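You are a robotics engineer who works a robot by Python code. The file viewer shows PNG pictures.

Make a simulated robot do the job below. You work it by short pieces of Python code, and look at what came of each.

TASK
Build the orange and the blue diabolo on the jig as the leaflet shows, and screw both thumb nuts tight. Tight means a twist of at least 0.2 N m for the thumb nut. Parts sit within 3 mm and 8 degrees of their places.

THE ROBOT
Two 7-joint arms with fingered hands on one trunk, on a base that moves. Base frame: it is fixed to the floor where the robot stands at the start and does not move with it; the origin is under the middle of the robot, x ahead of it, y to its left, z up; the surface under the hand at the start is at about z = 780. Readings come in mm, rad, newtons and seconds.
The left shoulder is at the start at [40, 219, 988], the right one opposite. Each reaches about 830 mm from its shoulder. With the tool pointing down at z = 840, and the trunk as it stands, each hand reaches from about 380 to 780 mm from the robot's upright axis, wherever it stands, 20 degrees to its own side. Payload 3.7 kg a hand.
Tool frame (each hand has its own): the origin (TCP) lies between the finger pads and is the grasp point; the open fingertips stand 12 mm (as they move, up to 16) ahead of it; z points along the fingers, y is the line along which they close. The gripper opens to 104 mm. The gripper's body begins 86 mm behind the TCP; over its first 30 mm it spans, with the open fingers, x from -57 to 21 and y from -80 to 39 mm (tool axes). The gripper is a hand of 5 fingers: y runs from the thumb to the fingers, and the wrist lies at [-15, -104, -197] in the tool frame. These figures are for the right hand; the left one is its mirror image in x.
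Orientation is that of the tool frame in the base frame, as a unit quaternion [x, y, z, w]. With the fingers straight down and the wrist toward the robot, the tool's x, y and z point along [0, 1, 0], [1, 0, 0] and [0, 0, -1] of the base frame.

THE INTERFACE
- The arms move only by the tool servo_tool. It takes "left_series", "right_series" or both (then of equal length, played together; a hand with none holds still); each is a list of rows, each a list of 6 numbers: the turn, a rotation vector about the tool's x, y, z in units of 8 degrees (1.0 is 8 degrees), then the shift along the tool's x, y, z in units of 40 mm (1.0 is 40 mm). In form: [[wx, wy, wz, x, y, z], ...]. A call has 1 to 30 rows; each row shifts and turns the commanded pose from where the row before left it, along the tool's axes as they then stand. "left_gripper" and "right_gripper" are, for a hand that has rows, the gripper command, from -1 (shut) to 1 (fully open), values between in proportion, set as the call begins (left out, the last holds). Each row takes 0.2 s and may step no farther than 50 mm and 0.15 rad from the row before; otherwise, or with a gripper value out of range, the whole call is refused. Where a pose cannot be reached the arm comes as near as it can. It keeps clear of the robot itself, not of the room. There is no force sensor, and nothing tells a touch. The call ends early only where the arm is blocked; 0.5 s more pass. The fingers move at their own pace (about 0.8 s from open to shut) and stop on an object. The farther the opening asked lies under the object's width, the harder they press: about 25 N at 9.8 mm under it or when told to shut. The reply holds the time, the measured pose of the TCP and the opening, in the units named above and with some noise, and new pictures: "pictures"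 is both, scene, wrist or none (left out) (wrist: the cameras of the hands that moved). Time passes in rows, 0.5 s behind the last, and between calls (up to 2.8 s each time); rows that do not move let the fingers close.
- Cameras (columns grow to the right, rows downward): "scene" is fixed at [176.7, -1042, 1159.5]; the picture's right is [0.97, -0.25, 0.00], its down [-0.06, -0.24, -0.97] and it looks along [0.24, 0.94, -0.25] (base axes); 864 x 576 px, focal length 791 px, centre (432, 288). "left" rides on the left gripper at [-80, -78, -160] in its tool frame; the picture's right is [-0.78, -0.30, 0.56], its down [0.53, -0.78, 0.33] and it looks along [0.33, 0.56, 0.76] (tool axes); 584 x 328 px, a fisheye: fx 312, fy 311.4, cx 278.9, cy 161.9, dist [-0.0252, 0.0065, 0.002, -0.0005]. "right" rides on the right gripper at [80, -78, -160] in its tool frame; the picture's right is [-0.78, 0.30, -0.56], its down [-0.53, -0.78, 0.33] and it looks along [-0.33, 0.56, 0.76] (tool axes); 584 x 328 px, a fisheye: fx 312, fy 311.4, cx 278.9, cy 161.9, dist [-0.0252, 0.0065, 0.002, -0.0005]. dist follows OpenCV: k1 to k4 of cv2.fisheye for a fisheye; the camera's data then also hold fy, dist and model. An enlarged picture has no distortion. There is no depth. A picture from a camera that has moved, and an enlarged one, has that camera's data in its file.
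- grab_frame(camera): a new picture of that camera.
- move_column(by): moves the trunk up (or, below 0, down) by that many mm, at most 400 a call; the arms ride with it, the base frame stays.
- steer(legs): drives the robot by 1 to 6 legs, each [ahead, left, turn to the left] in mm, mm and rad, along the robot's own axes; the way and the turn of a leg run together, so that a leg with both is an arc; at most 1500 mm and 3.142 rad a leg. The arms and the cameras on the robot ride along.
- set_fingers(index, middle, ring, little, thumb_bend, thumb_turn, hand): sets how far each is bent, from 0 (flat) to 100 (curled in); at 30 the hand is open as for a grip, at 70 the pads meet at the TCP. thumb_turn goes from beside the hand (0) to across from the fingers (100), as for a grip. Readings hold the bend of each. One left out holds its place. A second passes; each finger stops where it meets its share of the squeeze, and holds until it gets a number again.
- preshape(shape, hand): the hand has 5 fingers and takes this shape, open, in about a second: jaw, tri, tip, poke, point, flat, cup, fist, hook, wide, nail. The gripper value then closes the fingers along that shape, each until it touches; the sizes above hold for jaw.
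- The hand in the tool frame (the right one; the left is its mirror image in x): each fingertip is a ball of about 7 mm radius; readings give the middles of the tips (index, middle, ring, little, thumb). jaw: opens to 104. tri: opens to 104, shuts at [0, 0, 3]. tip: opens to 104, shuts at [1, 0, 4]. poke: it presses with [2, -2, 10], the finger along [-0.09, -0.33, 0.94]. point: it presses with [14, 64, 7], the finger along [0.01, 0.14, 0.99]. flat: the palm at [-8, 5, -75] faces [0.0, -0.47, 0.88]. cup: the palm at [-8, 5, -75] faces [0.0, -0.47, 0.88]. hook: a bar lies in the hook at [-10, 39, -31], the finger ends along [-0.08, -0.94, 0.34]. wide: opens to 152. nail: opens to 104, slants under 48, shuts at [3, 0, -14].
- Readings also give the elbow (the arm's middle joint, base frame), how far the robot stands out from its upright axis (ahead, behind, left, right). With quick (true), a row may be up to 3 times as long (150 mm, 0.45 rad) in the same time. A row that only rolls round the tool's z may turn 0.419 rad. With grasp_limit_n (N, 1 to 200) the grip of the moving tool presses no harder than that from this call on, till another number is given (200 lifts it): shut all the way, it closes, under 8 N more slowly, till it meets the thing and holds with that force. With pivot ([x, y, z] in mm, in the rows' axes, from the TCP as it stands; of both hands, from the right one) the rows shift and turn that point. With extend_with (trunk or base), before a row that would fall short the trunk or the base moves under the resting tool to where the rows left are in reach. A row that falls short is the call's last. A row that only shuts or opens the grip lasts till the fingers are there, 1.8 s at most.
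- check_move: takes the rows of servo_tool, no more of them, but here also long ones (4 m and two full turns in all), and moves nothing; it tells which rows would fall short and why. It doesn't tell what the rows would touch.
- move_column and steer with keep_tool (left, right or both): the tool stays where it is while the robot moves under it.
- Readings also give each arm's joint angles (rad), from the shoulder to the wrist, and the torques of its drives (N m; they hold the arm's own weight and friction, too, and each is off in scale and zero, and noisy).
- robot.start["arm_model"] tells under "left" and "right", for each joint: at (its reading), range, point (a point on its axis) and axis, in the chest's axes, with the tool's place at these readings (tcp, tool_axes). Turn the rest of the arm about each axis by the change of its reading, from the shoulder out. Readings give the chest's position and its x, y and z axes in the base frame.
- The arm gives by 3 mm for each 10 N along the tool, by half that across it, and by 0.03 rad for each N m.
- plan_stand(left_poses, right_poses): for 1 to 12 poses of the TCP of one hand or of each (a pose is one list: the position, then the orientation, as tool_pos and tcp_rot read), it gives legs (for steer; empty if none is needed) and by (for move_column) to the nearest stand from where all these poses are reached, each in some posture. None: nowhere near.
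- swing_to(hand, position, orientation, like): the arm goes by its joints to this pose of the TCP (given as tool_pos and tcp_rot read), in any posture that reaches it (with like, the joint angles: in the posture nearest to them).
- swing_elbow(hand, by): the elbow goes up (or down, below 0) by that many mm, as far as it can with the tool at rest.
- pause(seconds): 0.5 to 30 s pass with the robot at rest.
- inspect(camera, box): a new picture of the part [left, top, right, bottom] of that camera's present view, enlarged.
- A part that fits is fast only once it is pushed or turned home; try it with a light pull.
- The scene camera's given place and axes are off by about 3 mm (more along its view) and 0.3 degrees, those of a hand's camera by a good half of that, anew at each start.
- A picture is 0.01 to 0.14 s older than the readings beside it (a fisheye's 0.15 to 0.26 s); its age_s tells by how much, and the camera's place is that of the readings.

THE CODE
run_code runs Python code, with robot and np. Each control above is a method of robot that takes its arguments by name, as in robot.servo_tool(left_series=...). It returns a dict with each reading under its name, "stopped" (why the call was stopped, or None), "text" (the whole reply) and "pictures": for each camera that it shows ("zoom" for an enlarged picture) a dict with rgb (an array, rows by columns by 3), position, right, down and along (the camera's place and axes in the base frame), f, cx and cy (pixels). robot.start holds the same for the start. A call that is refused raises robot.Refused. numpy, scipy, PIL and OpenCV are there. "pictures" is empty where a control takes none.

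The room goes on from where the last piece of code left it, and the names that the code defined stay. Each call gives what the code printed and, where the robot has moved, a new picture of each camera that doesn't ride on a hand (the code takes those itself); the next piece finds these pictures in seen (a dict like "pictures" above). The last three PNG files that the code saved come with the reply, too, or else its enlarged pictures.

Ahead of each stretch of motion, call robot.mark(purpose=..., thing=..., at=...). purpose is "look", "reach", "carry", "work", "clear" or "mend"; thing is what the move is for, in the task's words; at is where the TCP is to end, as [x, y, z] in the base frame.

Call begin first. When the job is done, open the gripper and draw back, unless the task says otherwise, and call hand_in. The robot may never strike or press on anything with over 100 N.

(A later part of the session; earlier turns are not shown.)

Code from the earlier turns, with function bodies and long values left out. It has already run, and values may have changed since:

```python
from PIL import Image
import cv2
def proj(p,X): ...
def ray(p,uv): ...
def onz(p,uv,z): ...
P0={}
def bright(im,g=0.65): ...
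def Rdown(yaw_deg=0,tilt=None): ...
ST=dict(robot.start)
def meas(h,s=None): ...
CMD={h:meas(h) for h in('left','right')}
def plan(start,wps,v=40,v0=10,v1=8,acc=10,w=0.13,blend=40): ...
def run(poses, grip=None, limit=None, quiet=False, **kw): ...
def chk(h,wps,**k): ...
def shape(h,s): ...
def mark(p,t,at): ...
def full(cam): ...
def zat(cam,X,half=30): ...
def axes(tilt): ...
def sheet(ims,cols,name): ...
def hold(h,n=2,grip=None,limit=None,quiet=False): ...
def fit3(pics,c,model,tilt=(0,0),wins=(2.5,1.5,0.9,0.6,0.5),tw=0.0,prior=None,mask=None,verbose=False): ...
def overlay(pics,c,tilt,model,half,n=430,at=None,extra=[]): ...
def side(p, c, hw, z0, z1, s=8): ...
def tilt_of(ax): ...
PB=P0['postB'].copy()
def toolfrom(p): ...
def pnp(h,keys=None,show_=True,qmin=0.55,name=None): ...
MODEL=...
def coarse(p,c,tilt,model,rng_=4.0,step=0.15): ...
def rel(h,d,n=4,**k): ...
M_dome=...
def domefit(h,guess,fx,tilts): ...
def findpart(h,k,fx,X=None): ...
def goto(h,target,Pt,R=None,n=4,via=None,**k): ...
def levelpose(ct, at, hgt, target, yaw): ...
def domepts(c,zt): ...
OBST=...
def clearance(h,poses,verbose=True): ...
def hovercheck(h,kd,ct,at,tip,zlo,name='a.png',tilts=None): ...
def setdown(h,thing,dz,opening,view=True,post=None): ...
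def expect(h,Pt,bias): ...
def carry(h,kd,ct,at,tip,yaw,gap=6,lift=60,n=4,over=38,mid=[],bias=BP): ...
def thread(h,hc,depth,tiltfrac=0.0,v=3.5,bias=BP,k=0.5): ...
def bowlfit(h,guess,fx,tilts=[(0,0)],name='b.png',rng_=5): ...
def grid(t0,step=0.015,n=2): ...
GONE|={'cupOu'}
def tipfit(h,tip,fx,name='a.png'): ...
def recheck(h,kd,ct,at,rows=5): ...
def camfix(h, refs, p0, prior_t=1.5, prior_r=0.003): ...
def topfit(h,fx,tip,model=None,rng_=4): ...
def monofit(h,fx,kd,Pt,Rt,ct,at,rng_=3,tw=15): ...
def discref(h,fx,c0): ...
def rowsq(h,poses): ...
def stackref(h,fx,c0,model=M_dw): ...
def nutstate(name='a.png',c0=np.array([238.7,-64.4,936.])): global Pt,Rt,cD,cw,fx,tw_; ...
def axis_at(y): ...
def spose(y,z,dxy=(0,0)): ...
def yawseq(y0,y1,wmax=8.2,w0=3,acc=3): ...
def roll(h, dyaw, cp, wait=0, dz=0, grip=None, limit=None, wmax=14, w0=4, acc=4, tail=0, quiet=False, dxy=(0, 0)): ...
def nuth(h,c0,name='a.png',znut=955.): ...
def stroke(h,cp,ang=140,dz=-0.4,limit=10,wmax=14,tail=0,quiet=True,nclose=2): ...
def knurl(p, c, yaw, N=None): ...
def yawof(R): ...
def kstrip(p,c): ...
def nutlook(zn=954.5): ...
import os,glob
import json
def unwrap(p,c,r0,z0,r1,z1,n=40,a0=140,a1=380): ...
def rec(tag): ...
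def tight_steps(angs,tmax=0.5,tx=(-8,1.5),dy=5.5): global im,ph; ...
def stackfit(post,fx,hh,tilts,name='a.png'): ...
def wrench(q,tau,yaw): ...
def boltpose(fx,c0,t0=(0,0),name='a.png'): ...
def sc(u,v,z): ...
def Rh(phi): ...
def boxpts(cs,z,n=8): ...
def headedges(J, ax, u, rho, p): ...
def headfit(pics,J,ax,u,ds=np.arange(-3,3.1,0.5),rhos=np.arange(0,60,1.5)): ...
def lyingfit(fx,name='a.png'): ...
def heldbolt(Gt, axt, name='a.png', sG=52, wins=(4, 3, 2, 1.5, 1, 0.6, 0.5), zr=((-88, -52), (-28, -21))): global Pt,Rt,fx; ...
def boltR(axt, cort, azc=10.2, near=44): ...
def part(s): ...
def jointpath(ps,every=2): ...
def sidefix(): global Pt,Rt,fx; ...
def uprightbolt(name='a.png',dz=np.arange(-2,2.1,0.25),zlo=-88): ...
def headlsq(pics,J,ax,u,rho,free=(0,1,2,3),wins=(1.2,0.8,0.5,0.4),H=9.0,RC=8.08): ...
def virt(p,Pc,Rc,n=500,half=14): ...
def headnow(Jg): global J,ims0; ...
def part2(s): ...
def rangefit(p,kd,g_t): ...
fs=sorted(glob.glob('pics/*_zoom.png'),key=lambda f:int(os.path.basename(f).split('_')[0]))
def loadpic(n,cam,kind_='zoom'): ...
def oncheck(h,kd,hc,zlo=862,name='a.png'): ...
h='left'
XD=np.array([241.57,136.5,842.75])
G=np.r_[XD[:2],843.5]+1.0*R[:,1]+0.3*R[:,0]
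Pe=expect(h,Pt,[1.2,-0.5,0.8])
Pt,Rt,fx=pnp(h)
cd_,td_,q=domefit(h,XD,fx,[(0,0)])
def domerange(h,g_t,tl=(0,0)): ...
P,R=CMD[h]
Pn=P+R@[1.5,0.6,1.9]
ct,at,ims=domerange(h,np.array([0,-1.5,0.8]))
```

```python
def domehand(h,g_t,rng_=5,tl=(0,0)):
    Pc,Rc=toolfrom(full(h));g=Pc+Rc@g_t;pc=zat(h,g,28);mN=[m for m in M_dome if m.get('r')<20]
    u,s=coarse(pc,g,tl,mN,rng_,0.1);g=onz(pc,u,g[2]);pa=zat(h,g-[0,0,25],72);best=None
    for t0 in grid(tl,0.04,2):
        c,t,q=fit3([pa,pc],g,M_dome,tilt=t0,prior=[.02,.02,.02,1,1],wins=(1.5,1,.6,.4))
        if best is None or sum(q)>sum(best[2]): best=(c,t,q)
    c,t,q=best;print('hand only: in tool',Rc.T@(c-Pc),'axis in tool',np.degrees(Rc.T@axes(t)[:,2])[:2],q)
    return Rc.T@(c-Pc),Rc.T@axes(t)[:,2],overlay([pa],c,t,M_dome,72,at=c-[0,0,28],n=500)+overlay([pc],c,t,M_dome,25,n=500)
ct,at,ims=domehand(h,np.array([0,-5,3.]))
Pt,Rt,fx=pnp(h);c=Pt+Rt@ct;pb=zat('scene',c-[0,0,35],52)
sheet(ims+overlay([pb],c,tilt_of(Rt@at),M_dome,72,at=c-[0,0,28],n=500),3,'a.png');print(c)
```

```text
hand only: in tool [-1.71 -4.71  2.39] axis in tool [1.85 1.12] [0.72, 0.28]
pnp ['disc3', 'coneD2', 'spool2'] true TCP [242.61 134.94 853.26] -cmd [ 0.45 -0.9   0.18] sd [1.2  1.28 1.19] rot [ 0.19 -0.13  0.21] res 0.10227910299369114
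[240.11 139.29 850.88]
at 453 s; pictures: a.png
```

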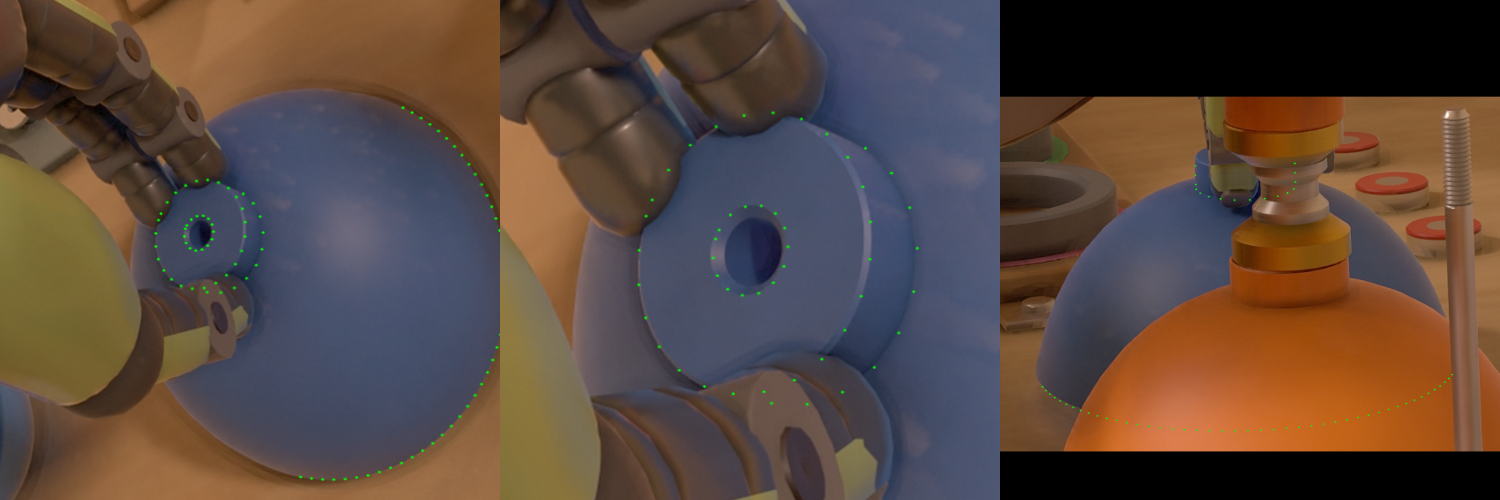

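```python
mN=[m for m in M_dome if m.get('r')<20]
for f in fs:
    n=int(os.path.basename(f).split('_')[0])
    if n<385 or n>620: continue
    d=json.load(open(f[:-3]+'json'))
    if abs(d['position'][1]+1042)<20 or not 1400<d['f']<2600 or Image.open(f).size!=(584,584): continue
    for cam in('right','left'):
        p=loadpic(n,cam);Pc,Rc=toolfrom(p);g=Pc+Rc@np.array([0,-2.3,1.5]);uv=proj(p,g)
        if np.abs(uv-292).max()<55 and Rc[2,2]<-0.9:
            u,s=coarse(p,g,(0,0),mN,4,0.2);c,t,q=fit3([p],onz(p,u,g[2]),mN,prior=[.02,.02,.02,1,1],wins=(1.5,1,.7,.5,.4,.4))
            if q[0]>0.3: print(n,cam,Pc.round(),Rc.T@(c-Pc),np.degrees(Rc.T@axes(t)[:,2])[:2],q)
hold(h,4,quiet=True);ct2,at2,ims=domehand(h,ct,2,tuple(tilt_of(Rt@at)));print(ST[h+'_fingertips'])
p=zat(h,Pt+Rt@ct,28);Pc,Rc=toolfrom(p);c,t,q=fit3([p],Pc+Rc@ct2,mN,prior=[.02,.02,.02,1,1],wins=(1.5,1,.7,.5,.4,.4));print('neck only now',Rc.T@(c-Pc),q)
sheet(ims,2,'a.png')
```

```text
390 right [241. -63. 968.] [  7.73 -10.53 -14.94] [-9.4  -5.97] [0.32]
417 left [ 240.  -66. 1024.] [-0.48 -3.49  2.14] [3.29 1.89] [0.7]
430 left [ 240.  -66. 1024.] [-0.35 -3.35  2.39] [3.18 2.09] [0.68]
449 left [245. -65. 966.] [-0.51 -3.42  1.8 ] [2.46 2.56] [0.67]
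468 left [242. -66. 963.] [-0.3  -3.14  2.17] [2.45 2.49] [0.63]
472 left [242. -66. 955.] [-0.35 -3.22  2.05] [2.39 2.39] [0.67]
492 right [ 420. -283.  812.] [ 1.27 -3.99  8.13] [ 7.52 -7.39] [0.53]
563 right [239. -64. 933.] [ 1.   -1.13 -7.37] [18.79 -2.21] [0.34]
594 right [414. -24. 802.] [-6.57 -2.31  1.52] [1.53 5.83] [0.34]
606 right [416. -24. 810.] [-4.25  5.09  3.69] [-3.14  0.22] [0.43]
hand only: in tool [-1.57 -4.56  2.51] axis in tool [1.61 1.32] [0.67, 0.33]
[[-8.5, 12.6, 3.8], [9.0, 10.5, 3.7], [25.7, -5.2, -64.5], [37.3, -6.0, -69.8], [0.3, -23.3, 3.7]]
neck only now [-1.18 -4.22  3.35] [0.52]
at 454 s; pictures: scene, a.png
```

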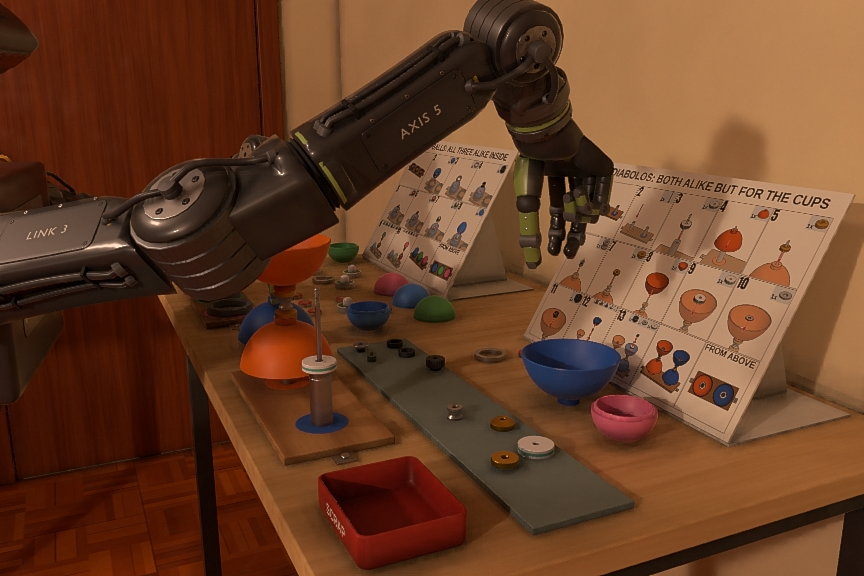

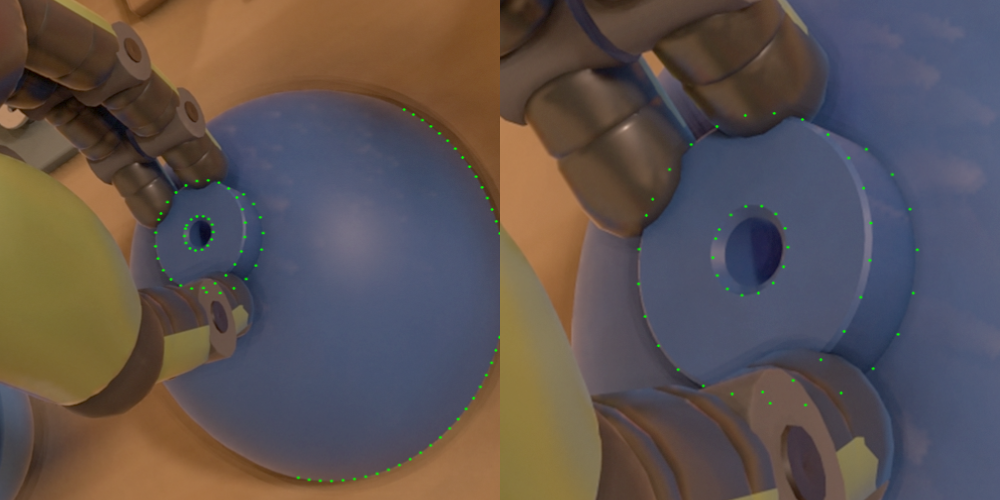

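```python
ct,at=ct2,at2;P,R=CMD[h];TIPB=np.array([264.95,-206.05,948.])
Pn,Rn=levelpose(ct,at,14,TIPB+[0,0,8],-52);Pn=Pn-np.array([0.6,-1.0,1.0])
wps=[(P+[0,-6,215],R,55),(np.r_[Pn[:2]+[0,12],1068],Rn,36),(Pn+[0,0,40],Rn,10),(Pn,Rn)]
ps=plan(CMD[h],wps,v=36,v0=6,v1=3,acc=5);print(len(ps),chk(h,wps)[:30]);cl=clearance(h,ps)
def domeclear(ps):
    w=1e9
    for Pp,Rr in ps:
        c=Pp+Rr@ct;D=domepts(c,c[2])
        for o in('bowlO','domeO'): w=min(w,np.linalg.norm(D[:,None]-OBST[o][None],axis=2).min())
    return w
print('cup to orange',domeclear(ps),[p[0].round().tolist() for p in ps])
```

```text
24 every row is in reach
left fin
clearance [(('base', 'bowlO'), 79), (('fore', 'bowlO'), 88), (('base', 'boltB'), 106), (('elbow', 'bowlO'), 116)] elbow [ 195.  155. 1054.] q [ 1.75 -0.08 -1.18  1.45  1.29 -1.43  0.62]
cup to orange 19.460420353013603 [[242.0, 136.0, 859.0], [242.0, 135.0, 869.0], [242.0, 135.0, 885.0], [242.0, 134.0, 905.0], [242.0, 134.0, 930.0], [242.0, 133.0, 960.0], [242.0, 132.0, 995.0], [242.0, 130.0, 1029.0], [244.0, 112.0, 1058.0], [246.0, 79.0, 1068.0], [249.0, 45.0, 1068.0], [252.0, 10.0, 1068.0], [255.0, -24.0, 1068.0], [257.0, -59.0, 1068.0], [260.0, -94.0, 1068.0], [263.0, -128.0, 1068.0], [266.0, -163.0, 1068.0], [268.0, -192.0, 1058.0], [268.0, -203.0, 1034.0], [268.0, -207.0, 1012.0], [268.0, -208.0, 995.0], [268.0, -208.0, 982.0], [268.0, -208.0, 975.0], [268.0, -208.0, 972.0]]
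at 454 s; pictures: scene
```

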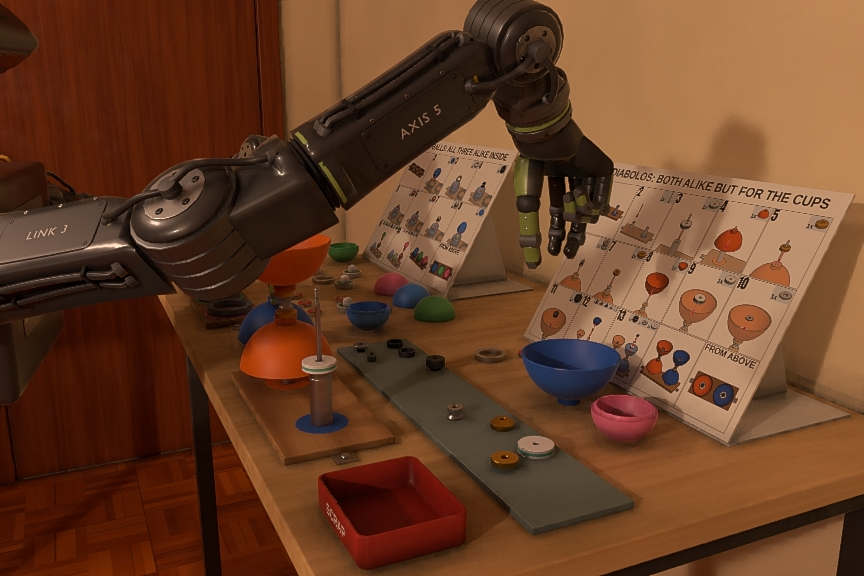

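```python
wps=[(P+[0,-6,215],R,55),(np.r_[Pn[:2]+[0,-3],1072],Rn,34),(Pn+[0,-1,40],Rn,10),(Pn,Rn)]
ps=plan(CMD[h],wps,v=36,v0=6,v1=3,acc=5);print(len(ps),domeclear(ps))
run({h:ps+[ps[-1]]*3})
def domecheck(name='a.png'):
    Pt,Rt,fx=pnp(h);c,t,q=domefit(h,Pt+Rt@ct,fx,grid(tilt_of(Rt@at),0.02,1))
    bot=c-14*axes(t)[:,2];print('dome',c,np.degrees(t),q,'in tool',Rt.T@(c-Pt),'OFFSET',bot-TIPB,ST[h+'_fingertips'])
    return dict(c=c,t=t,bot=bot,bc=TIPB,Pt=Pt,Rt=Rt,e=Pt-CMD[h][0])
hc=domecheck();clearance(h,[CMD[h]]);clearance(h,plan(CMD[h],[(CMD[h][0]-[0,0,74],CMD[h][1])],v=15))
```

```text
24 25.2356145354306
left t 459.7 pos [ 268.  -208.8  972.2] err [-0.3  -1.12  0.54] rot err deg [ 0.18 -0.06 -0.4 ] yaw -52.4 w 14.4 q [2.046, -0.012, -1.525, 1.449, 1.627, -1.122, 0.649] elb [166.0, 174.5, 1135.1] chest z 986.9
pnp ['coneD2'] true TCP [ 268.97 -208.75  972.76] -cmd [ 0.67 -1.07  1.1 ] sd [1.52 1.27 1.64] rot [-0.07 -0.07 -0.01] res 0.007324243116556772
dome [ 265.97 -205.81  969.83] [-0.08  1.53] [0.63, 0.39, 0.61, 0.62, 0.39, 0.27] in tool [-0.66 -4.24  2.81] OFFSET [0.64 0.23 7.83] [[-8.3, 12.4, 5.1], [8.2, 11.1, 4.6], [25.5, -4.4, -66.0], [36.8, -6.0, -70.5], [1.6, -22.3, 3.2]]
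clearance [(('base', 'bowlO'), 79), (('base', 'boltB'), 106), (('base', 'boltO'), 130), (('fore', 'bowlO'), 131)] elbow [ 170.  173. 1133.] q [ 2.04 -0.01 -1.53  1.45  1.62 -1.12  0.66]
clearance [(('base', 'bowlO'), 14), (('base', 'boltB'), 39), (('fore', 'bowlO'), 70), (('base', 'boltO'), 78)] elbow [ 183.  176. 1104.] q [ 1.95 -0.   -1.64  1.57  1.48 -1.01  0.78]
at 460 s; pictures: scene, a.png
```

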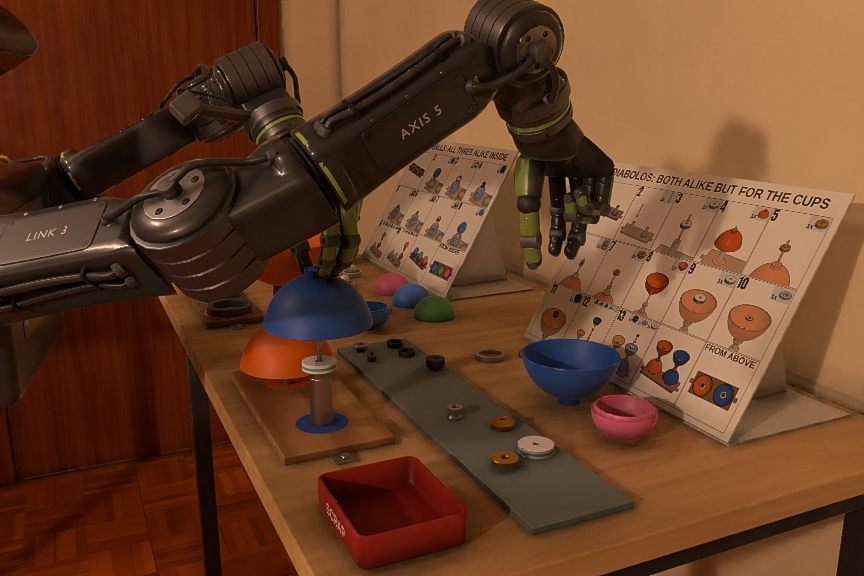

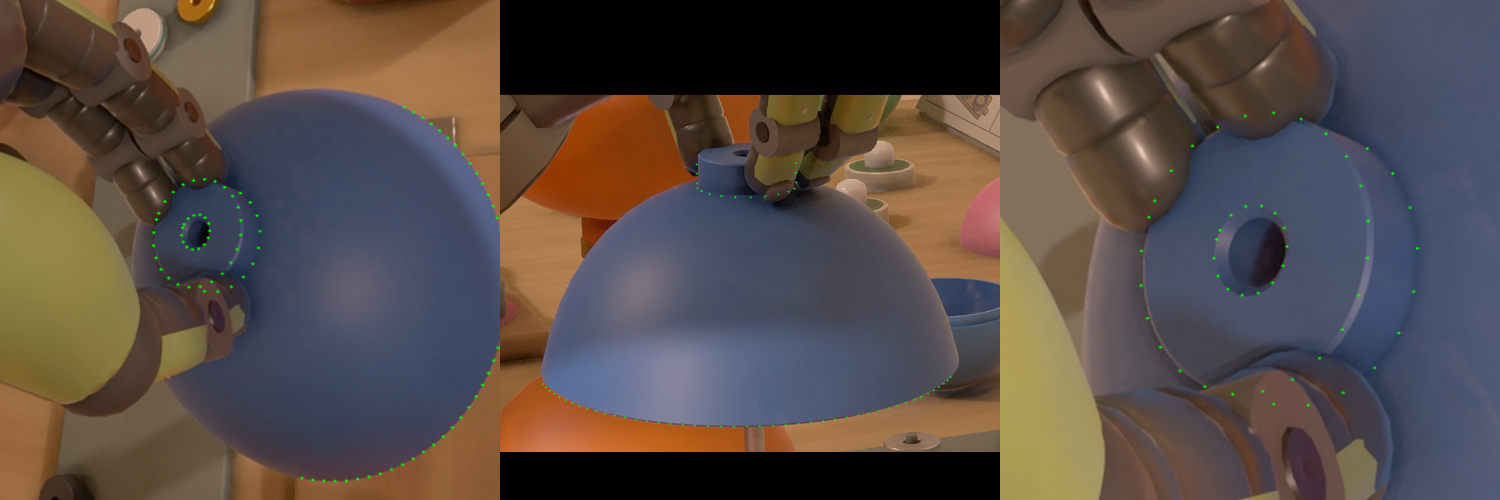

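```python
PtR,RtR,fxR=pnp('right');c=hc['c']
pr=zat('right',c-[0,0,35],75)
if pr is not None:
    pr=fxR(pr);pb=zat('scene',c-[0,0,35],52)
    Md=[dict(t='c',r=60,z=-62,arc=(-1.2,1.2),n=90),dict(t='c',r=14,z=-9,arc='near',n=20),dict(t='s',r=14,z0=-8,z1=-1,n=6)]
    c2,t2,q=fit3([pr,pb],c,Md,tilt=hc['t'],prior=[.02,.02,.02,5,5],wins=(2.5,1.5,1,.7,.5));print(c2,np.degrees(t2),q,'OFFSET',c2-14*axes(t2)[:,2]-TIPB)
    sheet(overlay([pr,pb],c2,t2,Md,75,at=c-[0,0,30],n=550)+[bright(full('right')['rgb'])],3,'a.png')
else: sheet([bright(full('right')['rgb'])],1,'a.png')
```

```text
pnp ['disc3', 'coneD2', 'spool2', 'nut1', 'wash1'] true TCP [ 484.3  -323.08 1001.12] -cmd [-0.7  -3.08  1.12] sd [0.75 0.48 0.59] rot [ 0.01  0.01 -0.08] res 0.25844545598852164
at 460 s; pictures: a.png
```

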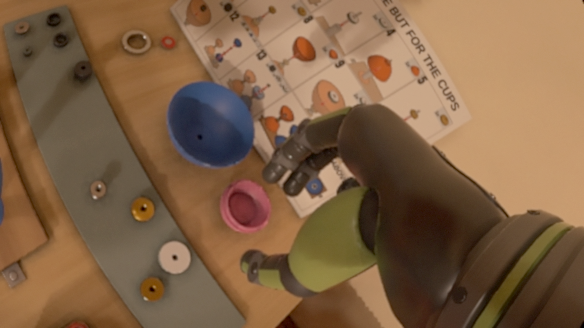

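```python
thread(h,hc,9,tiltfrac=0.7,k=0.0)
ct=hc['Rt'].T@(hc['c']-hc['Pt']);at=hc['Rt'].T@axes(hc['t'])[:,2]
hc=domecheck()
```

```text
left t 461.6 pos [ 267.3 -209.2  955.5] err [-0.04 -1.28  0.62] rot err deg [-0.16 -0.3   0.06] yaw -52.0 w 14.9 q [2.033, -0.007, -1.552, 1.501, 1.569, -1.091, 0.705] elb [166.7, 174.9, 1128.1] chest z 986.9
pnp ['coneD2'] true TCP [ 268.76 -209.3   956.79] -cmd [ 1.42 -1.38  1.91] sd [1.53 1.26 1.6 ] rot [-0.06 -0.09  0.02] res 0.010125679267133592
dome [ 264.41 -206.33  954.93] [-1.13 -0.17] [0.62, 0.6, 0.03, 0.65, 0.57, 0.31] in tool [-1.68 -5.1   1.58] OFFSET [-0.5  -0.55 -7.07] [[-9.1, 12.3, 4.1], [8.2, 11.1, 4.6], [25.5, -4.4, -66.0], [36.8, -6.0, -70.5], [0.4, -22.8, 3.4]]
at 462 s; pictures: scene, a.png
```

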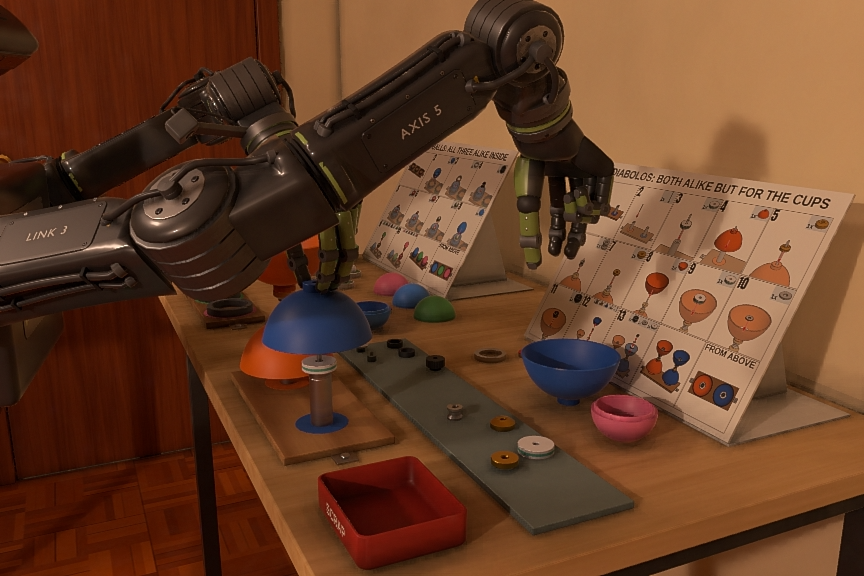

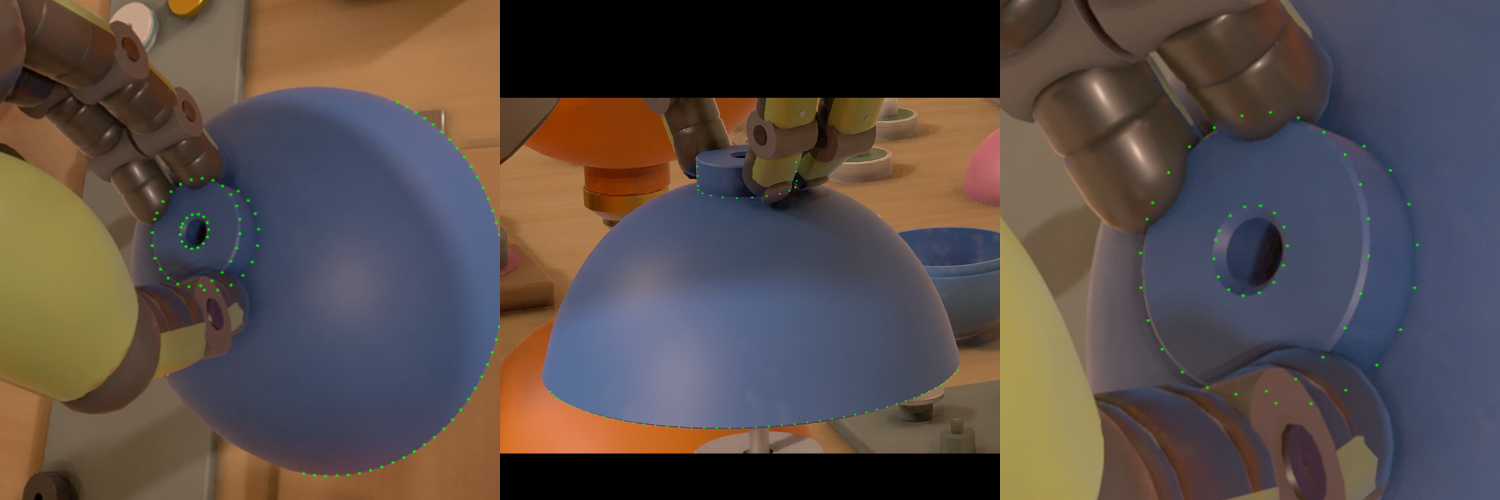

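```python
rel(h,[0,0,-59],n=0,v=13,v0=5,v1=4,acc=4);clearance(h,[CMD[h]])
c=np.r_[PB[:2],900.]
sheet([side(zat('scene',c,100),c,85,800,1000,3),bright(zat(h,c+[0,0,10],70)['rgb'])],2,'a.png')
```

```text
left t 463.4 pos [ 268.2 -207.7  897.5] err [0.86 0.22 1.62] rot err deg [-0.15 -0.3  -0.05] yaw -52.1 w 14.5 q [1.965, -0.002, -1.648, 1.588, 1.452, -0.997, 0.808] elb [179.4, 177.0, 1108.3] chest z 986.6
clearance [(('base', 'bowlO'), 13), (('base', 'boltB'), 38), (('fore', 'bowlO'), 67), (('base', 'boltO'), 77)] elbow [ 182.  176. 1106.] q [ 1.96 -0.01 -1.65  1.59  1.46 -1.    0.81]
at 463 s; pictures: scene, a.png
```

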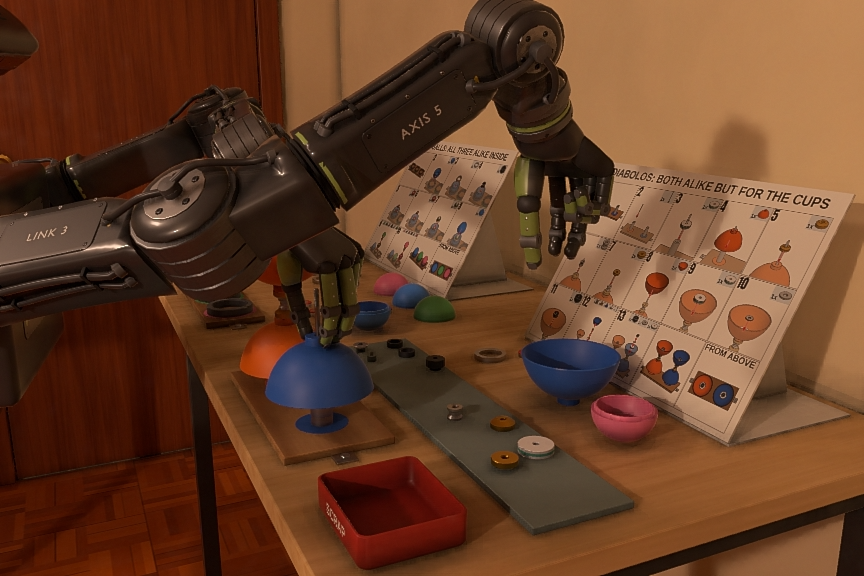

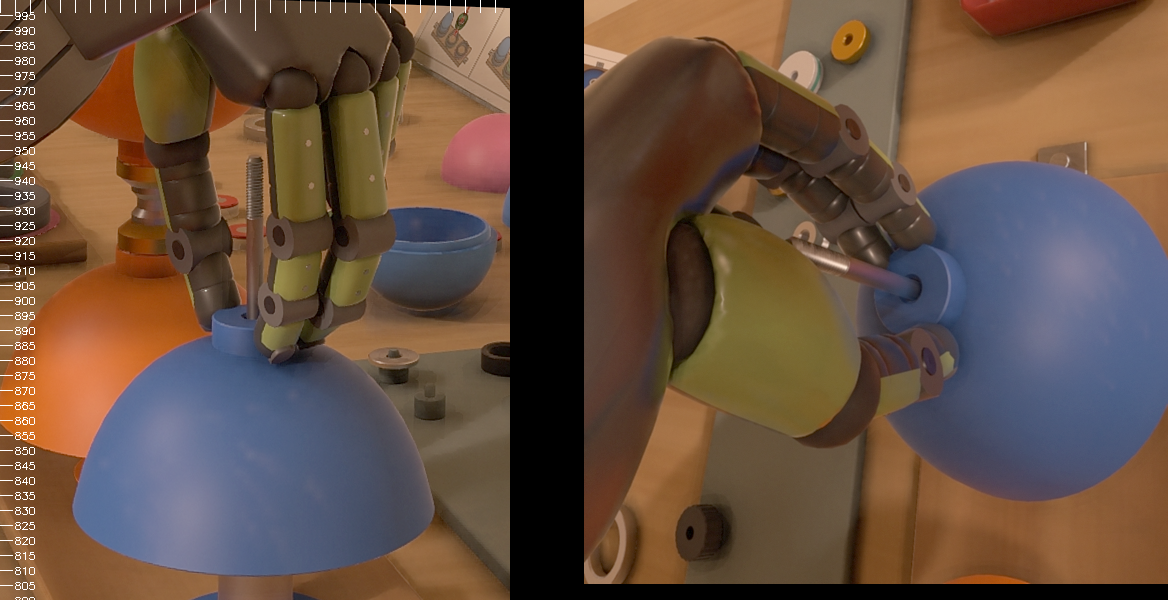

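```python
P,R=CMD[h];XW1=np.r_[P0['wash1'][:2],799.2];Rn=Rdown(-72)
wps=[(np.r_[P[:2],1012],R,22),(np.array([345,-70,1010.]),Rn,60),(XW1+[0,0,110],Rn,45),(XW1+[0,0,26],Rn)]
ps=plan(CMD[h],wps,v=42,v0=8,v1=4,acc=8);print(len(ps),chk(h,wps)[:30]);cl=clearance(h,ps[2:]);assert cl>10
mark('clear','blue cup',XW1+[0,0,26])
hold(h,1,grip=35,quiet=True)
run({h:ps})
OBST['domeB']=domepts(PB,879)
c=np.r_[PB[:2],900.]
sheet([side(zat('scene',c,80),c,70,810,970,4)],1,'a.png')
th=[]
for f in fs:
    n=int(os.path.basename(f).split('_')[0])
    if 475<n<575:
        a=np.array(Image.open(f).convert('RGB'));a=cv2.resize(bright(a),(200,200)).copy();cv2.putText(a,str(n),(2,14),0,0.5,(255,255,255));th.append(a)
sheet(th,10,'b.png')
```

```text
17 every row is in reach
left fin
clearance [(('base', 'bowlO'), 50), (('cam', 'bowlO'), 67), (('stalk', 'bowlO'), 76), (('base', 'boltB'), 78)] elbow [154. 371. 990.] q [ 1.58  0.64 -1.47  1.63  1.77 -1.06 -0.31]
left t 468.8 pos [348.9  35.3 824.9] err [-0.77 -0.57 -0.3 ] rot err deg [-0.02  0.11 -0.17] yaw -72.2 w 35.3 q [1.576, 0.639, -1.457, 1.628, 1.763, -1.065, -0.305] elb [152.1, 372.4, 989.1] chest z 986.0
at 469 s; pictures: scene, a.png, b.png
```

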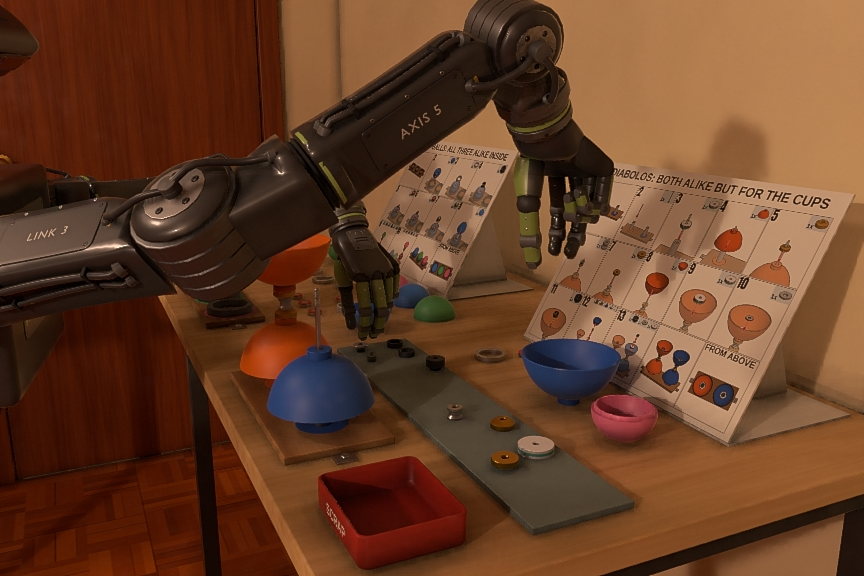

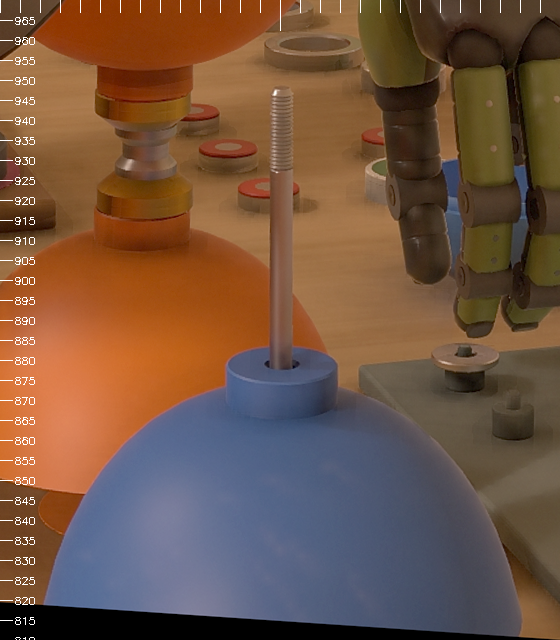

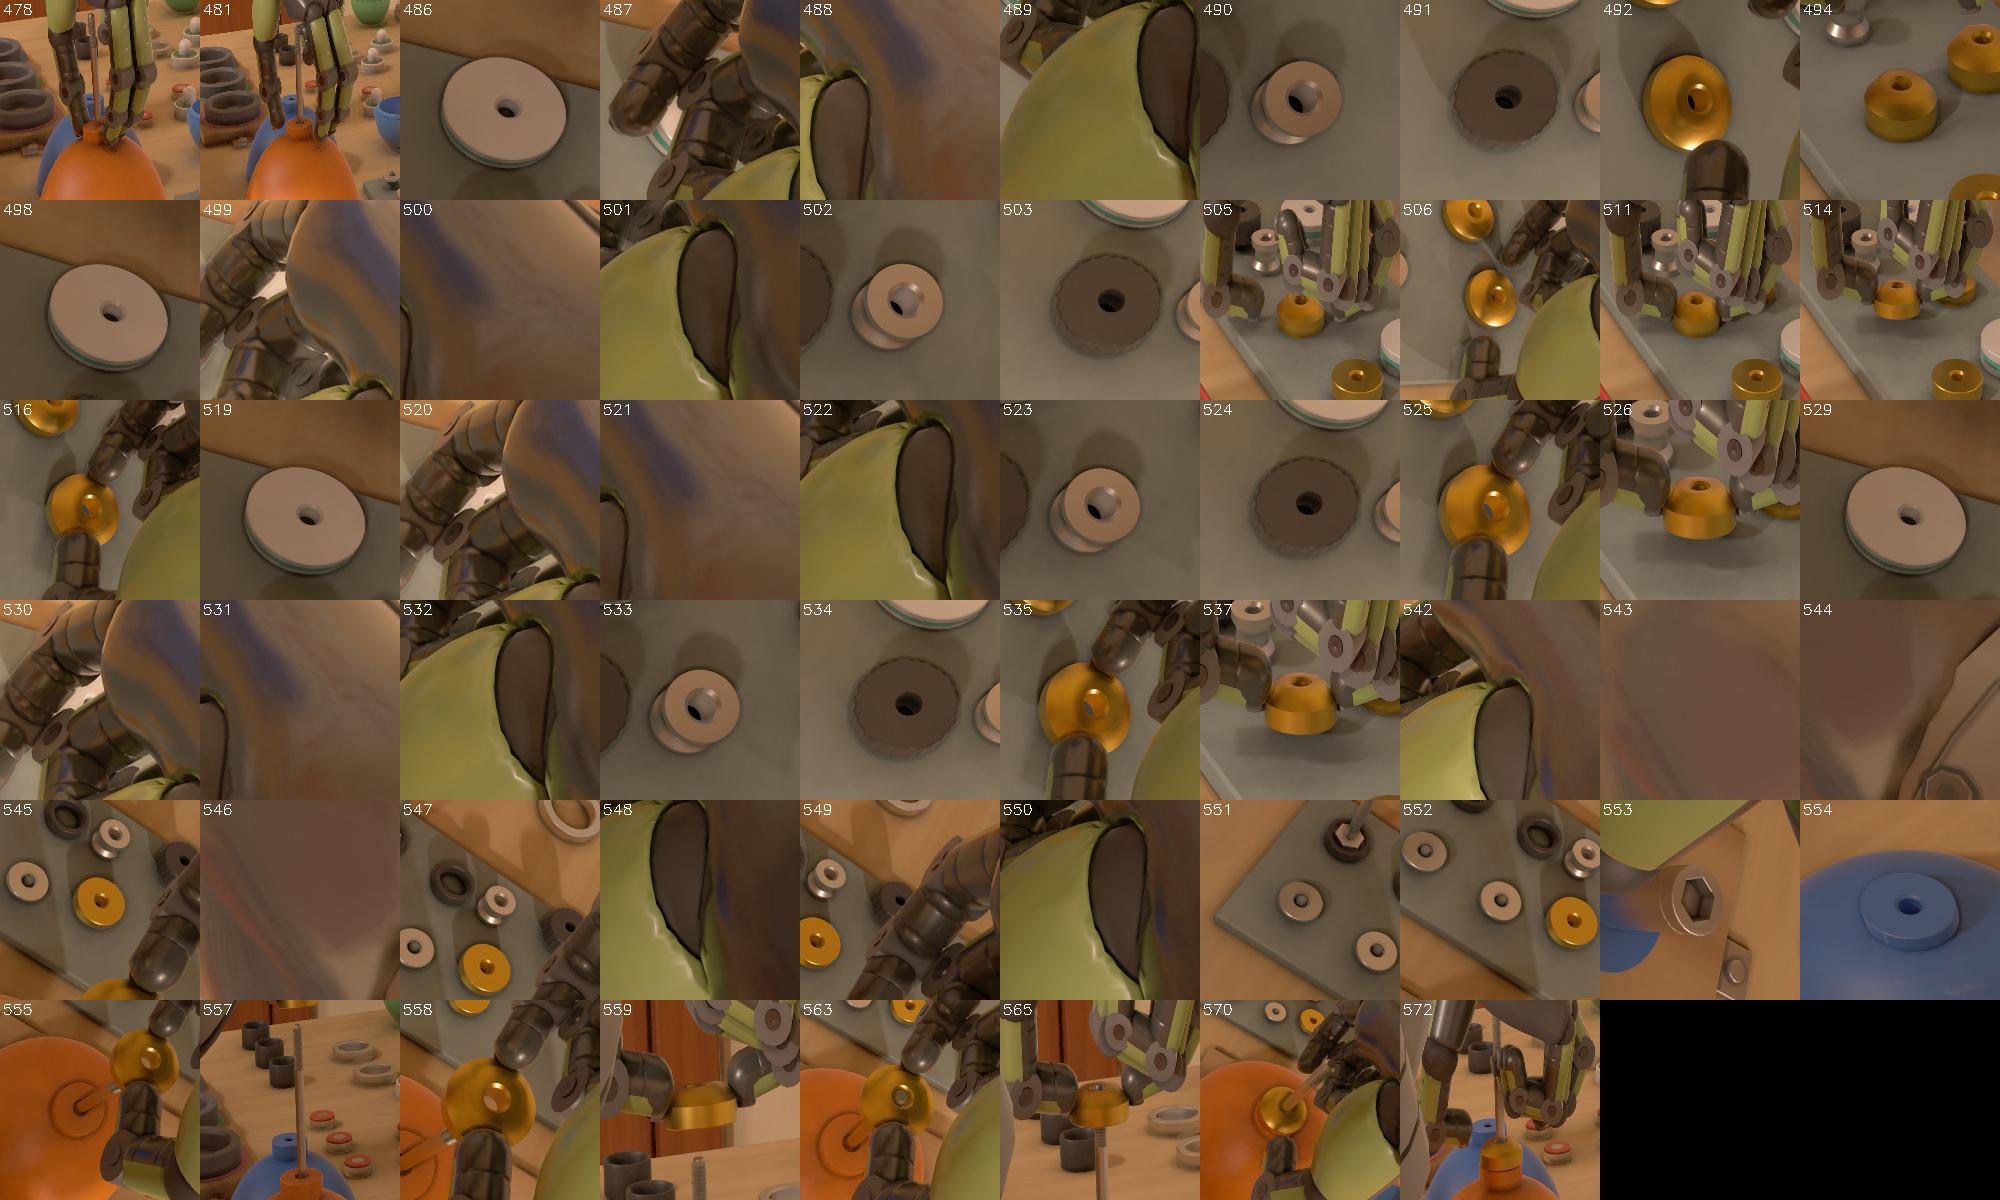

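```python
ims=[]
for n,z in ((506,-14.5),(516,-14),(525,-14),(535,-14),(558,-14),(563,-14)):
    p=loadpic(n,'right');Pc,Rc=toolfrom(p);best=None
    for tx in (-10,0,10,20):
        a0=Rc@np.array([np.sin(np.radians(tx)),0,-np.cos(np.radians(tx))]);g=Pc+Rc@np.array([2,0,z]);u,s=coarse(p,g,tilt_of(a0),MODEL['coneU'],5,0.2)
        d=ray(p,u);g=p['position']+d*((g-p['position'])@d)
        c,t,q=fit3([p],g,MODEL['coneU'],tilt=tilt_of(a0),prior=[.05,.05,.05,1,1],wins=(1.5,1,.7,.5,.4))
        if best is None or q[0]>best[2][0]: best=(c,t,q)
    c,t,q=best;print(n,Pc.round(1),'yaw %.0f'%yawof(Rc),'top in tool',Rc.T@(c-Pc),'CoM',Rc.T@(c-5.8*axes(t)[:,2]-Pc),np.degrees(Rc.T@axes(t)[:,2])[:2],q)
    ims.append(bright(overlay([p],c,t,MODEL['coneU'],30,n=400)[0]))
ims+=[cv2.resize(bright(np.array(Image.open(f'pics/{n}_zoom.png').convert('RGB'))),(600,400))[:,100:500] for n in (505,511,514,526,559,565)]
sheet(ims,6,'a.png')
```

```text
506 [ 417.6 -286.5  784.6] yaw -14 top in tool [  1.85   0.99 -13.97] CoM [ 1.89  1.   -8.17] [-0.37 -0.15] [0.81]
516 [ 417.4 -286.7  791. ] yaw -14 top in tool [  1.99  -2.05 -12.52] CoM [ 1.2  -2.03 -6.77] [ 7.82 -0.12] [0.64]
525 [ 417.4 -286.7  791. ] yaw -14 top in tool [  1.99  -2.06 -12.56] CoM [ 1.2  -2.04 -6.81] [ 7.82 -0.23] [0.71]
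535 [ 417.4 -286.6  790.9] yaw -14 top in tool [  1.93  -1.95 -12.37] CoM [ 1.14 -1.92 -6.62] [ 7.82 -0.34] [0.7]
558 [241.5 -62.6 955.1] yaw 15 top in tool [  2.54  -1.76 -11.8 ] CoM [ 1.07 -1.74 -6.19] [14.44 -0.18] [0.7]
563 [239.4 -63.7 933.5] yaw 15 top in tool [  2.45  -1.96 -12.06] CoM [ 1.01 -1.9  -6.44] [14.25 -0.65] [0.74]
at 469 s; pictures: none, as the robot has not moved
```

```python
h='right';XC=np.r_[P0['coneU2'][:2],799.0];Rn=Rdown(-10);P,R=CMD[h]
wps=[(XC+[0,0,75],Rn,25),(XC+[0,0,13],Rn)]
ps=plan(CMD[h],wps,v=36,v0=8,v1=3,acc=7);print(len(ps),chk(h,wps)[:30]);cl=clearance(h,ps+[(XC+[0,0,-15],Rn)]);assert cl>10
mark('reach','brass cone',XC+[0,0,-15])
shape(h,'nail')
run({h:ps+[ps[-1]]*3},{h:38})
Pt,Rt,fx=pnp(h);X,ims=findpart(h,'coneU2',fx);print('in tool',Rt.T@(X-Pt),ST[h+'_fingertips'])
sheet(ims+[side(zat('scene',X,60),X,70,775,870,5)],3,'a.png')
```

```text
14 every row is in reach
right fi
clearance [(('fore', 'boltB'), 55), (('base', 'boltB'), 69), (('fore', 'domeB'), 80), (('base', 'table'), 80)] elbow [ 127. -441.  931.] q [ 1.31  0.75 -1.19  1.54  0.86 -1.35  0.92]
right nail 99.0 [30.0, 92.0, 95.0, 96.0, 33.0, 97.0] [[1.4, 57.6, 2.5], [-9.4, -4.4, -45.4], [-25.3, -6.4, -54.7], [-35.3, -8.6, -62.0], [-0.5, -58.9, 2.3]]
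right t 473.2 pos [ 458.8 -267.6  812.6] err [-1.02 -2.1   0.6 ] rot err deg [ 0.18  0.15 -0.39] yaw -10.4 w 37.9 q [1.372, 0.75, -1.19, 1.539, 0.906, -1.403, 0.908] elb [128.1, -438.9, 945.7] chest z 987.5
pnp ['spool2'] true TCP [ 459.84 -269.09  813.77] -cmd [ 0.02 -3.59  1.77] sd [0.36 0.63 1.91] rot [0.   0.01 0.03] res 0.02406015666159078
coneU2 two-view [ 459.81 -265.61  798.88] [ 0.14 -0.06] [0.82, 0.81, 0.02] hand only [ 459.81 -265.56  799.  ] [0.81] vs map [-0.01 -0.06]
in tool [ 3.43 -0.69 14.78] [[2.3, 25.9, -13.6], [-9.1, -3.6, -47.3], [-24.6, -7.5, -55.2], [-37.3, -8.3, -61.8], [1.6, -27.7, -15.5]]
at 473 s; pictures: scene
```

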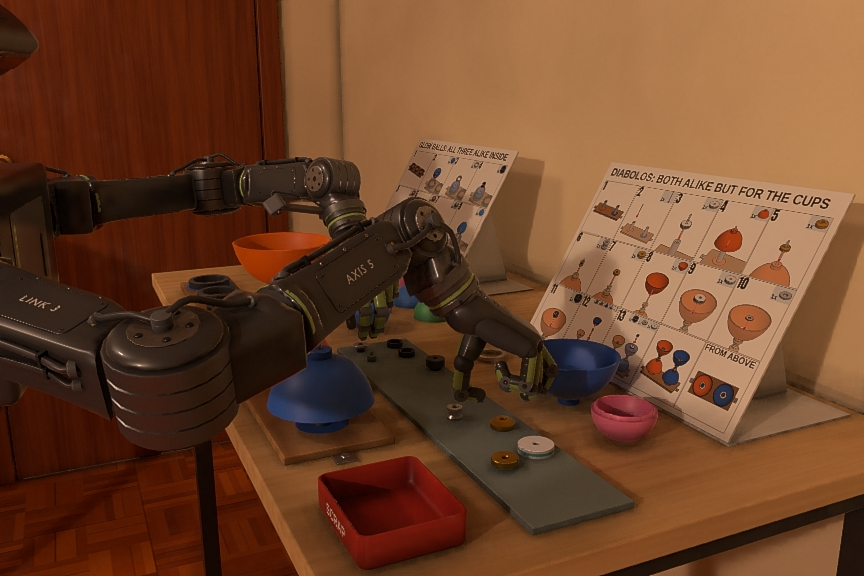

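```python
R=CMD[h][1];Pe=expect(h,Pt,[0.5,-1.0,1.2])
G=np.r_[X[:2],786.0]-1.1*R[:,0]+1.0*R[:,1]
goto(h,G,Pe,via=14,v=8,v0=3,v1=3,acc=2,n=3)
Pt,Rt,fx=pnp(h);X,ims=findpart(h,'coneU2',fx,X);print('in tool',Rt.T@(X-Pt),ST[h+'_fingertips'])
print(rangefit(zat(h,X,26),'coneU',Rt.T@(X-Pt)))
sheet([bright(zat(h,X,45)['rgb']),side(zat('scene',X,50),X,60,772,850,7)],2,'b.png')
```

```text
right t 475.1 pos [ 459.3 -266.9  786.1] err [-1.   -2.12  1.53] rot err deg [ 0.18  0.15 -0.39] yaw -10.4 w 37.9 q [1.318, 0.752, -1.203, 1.545, 0.866, -1.356, 0.93] elb [124.0, -442.9, 934.8] chest z 987.5
pnp [] true TCP [ 459.03 -266.22  785.26] -cmd [-1.27 -1.44  0.69] sd [2. 2. 2.] rot [0. 0. 0.] res None
coneU2 two-view [ 459.7  -264.45  798.3 ] [-0.18  1.31] [0.7, 0.53, 0.33] hand only [ 459.16 -264.02  799.  ] [0.87] vs map [-0.67  1.48]
in tool [  2.21  -0.27 -13.74] [[2.3, 25.9, -13.6], [-9.1, -3.6, -47.3], [-24.6, -7.5, -55.2], [-37.3, -8.3, -61.8], [1.6, -27.7, -15.5]]
(array([  1.74,   0.23, -12.81]), array([ 0.09, -0.22]), [0.89])
at 475 s; pictures: scene, b.png
```

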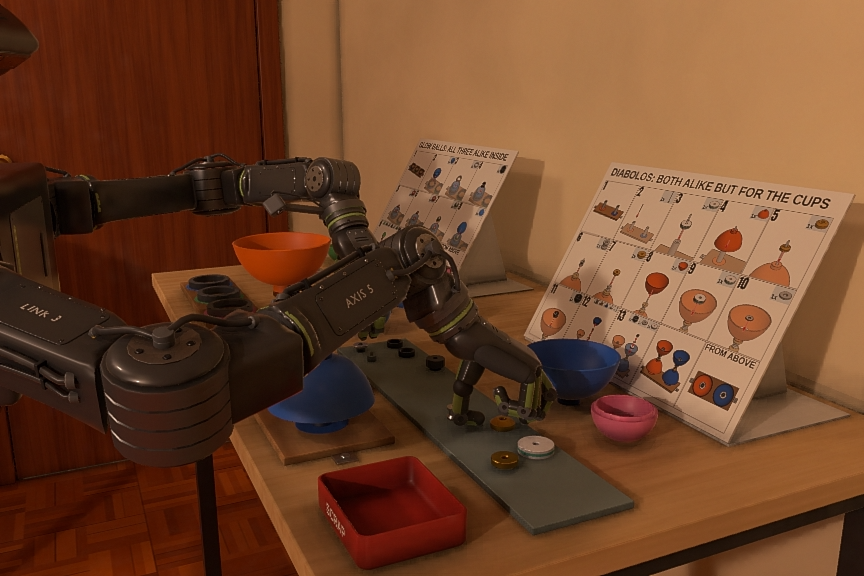

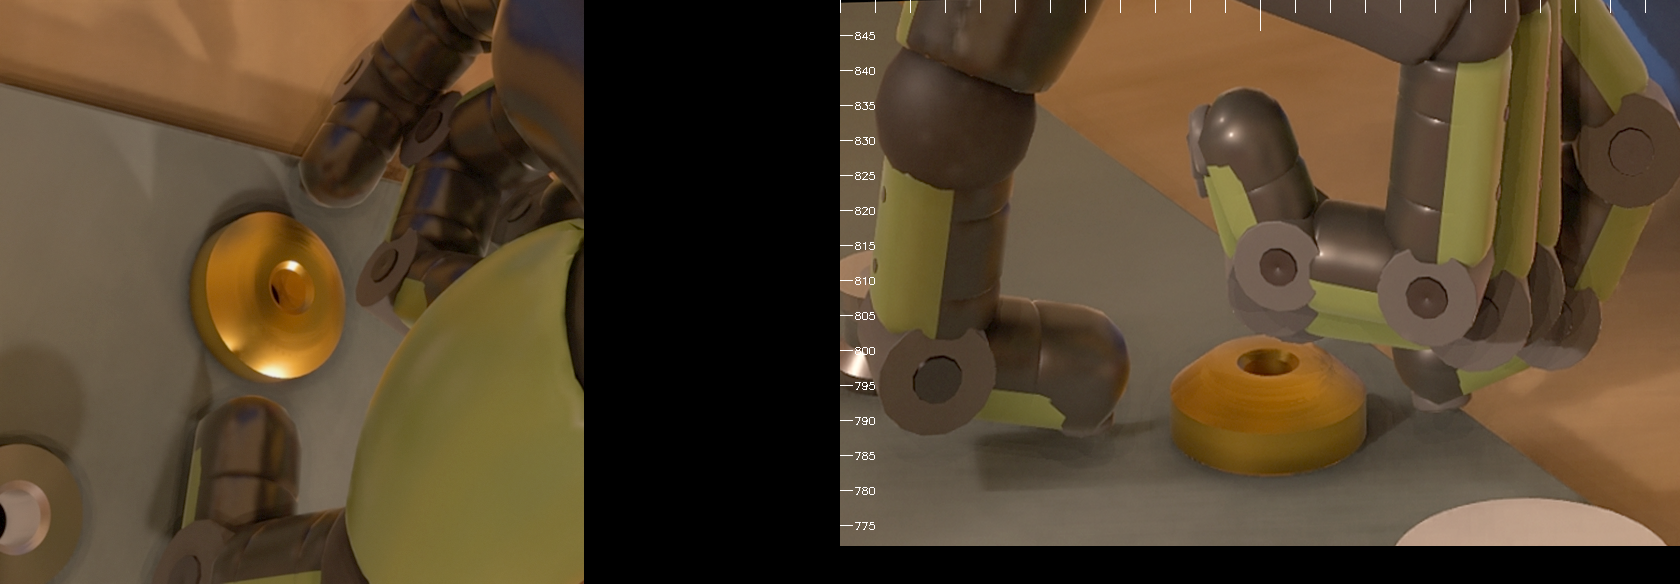

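```python
P,R=CMD[h];Pn=P+R@[0.6,0.6,1.1]
run({h:[(Pn,R)]*2},quiet=True)
run({h:[(Pn,R)]*4},{h:0},5);print(ST[h+'_fingertips'])
mark('carry','brass cone',TIPB+[0,0,-30])
rel(h,[0,0,12],n=2,v=7,v0=4,v1=6,acc=3);GONE.add('coneU2');print(ST[h+'_fingertips'])
def conehand(g_t,txs=(-14,-7,0,7,14)):
    Pc,Rc=toolfrom(full(h));p=zat(h,Pc+Rc@g_t,28);best=None
    for tx in txs:
        a0=Rc@np.array([np.sin(np.radians(tx)),0,-np.cos(np.radians(tx))]);g=Pc+Rc@g_t;u,s=coarse(p,g,tilt_of(a0),MODEL['coneU'],5,0.2)
        d=ray(p,u);g=p['position']+d*((g-p['position'])@d)
        c,t,q=fit3([p],g,MODEL['coneU'],tilt=tilt_of(a0),prior=[.05,.05,.05,1,1],wins=(1.5,1,.7,.5,.4))
        if best is None or q[0]>best[2][0]: best=(c,t,q)
    c,t,q=best;print('top in tool',Rc.T@(c-Pc),'axis',np.degrees(Rc.T@axes(t)[:,2])[:2],q)
    return Rc.T@(c-Pc),Rc.T@axes(t)[:,2],bright(overlay([p],c,t,MODEL['coneU'],28,n=500)[0])
ct,at,im=conehand(np.array([1.2,-1.5,-12.5]));c=meas(h)[0]+R@ct
sheet([im,side(zat('scene',c,35),c,35,785,835,10)],2,'a.png')
```

```text
right t 477.6 pos [ 458.6 -265.2  783. ] err [-2.4  -0.91 -0.47] rot err deg [ 0.32 -0.03 -0.39] yaw -10.4 w 21.1 q [1.316, 0.749, -1.203, 1.543, 0.864, -1.356, 0.932] elb [127.0, -443.7, 932.2] chest z 987.5
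[[3.3, 17.7, -13.0], [-9.3, -4.3, -54.5], [-24.7, -7.3, -62.1], [-35.8, -8.5, -68.2], [1.7, -19.8, -14.8]]
right t 478.7 pos [ 458.9 -267.   796. ] err [-2.1  -2.71  0.53] rot err deg [ 0.18  0.15 -0.39] yaw -10.4 w 20.7 q [1.335, 0.747, -1.192, 1.541, 0.878, -1.377, 0.92] elb [126.2, -442.1, 937.3] chest z 987.5
[[3.3, 17.7, -13.0], [-8.7, -3.0, -56.8], [-24.9, -5.6, -63.4], [-37.6, -7.1, -68.8], [1.7, -19.8, -14.8]]
top in tool [  1.13  -1.68 -12.4 ] axis [5.47 0.96] [0.71]
at 479 s; pictures: scene, a.png
```

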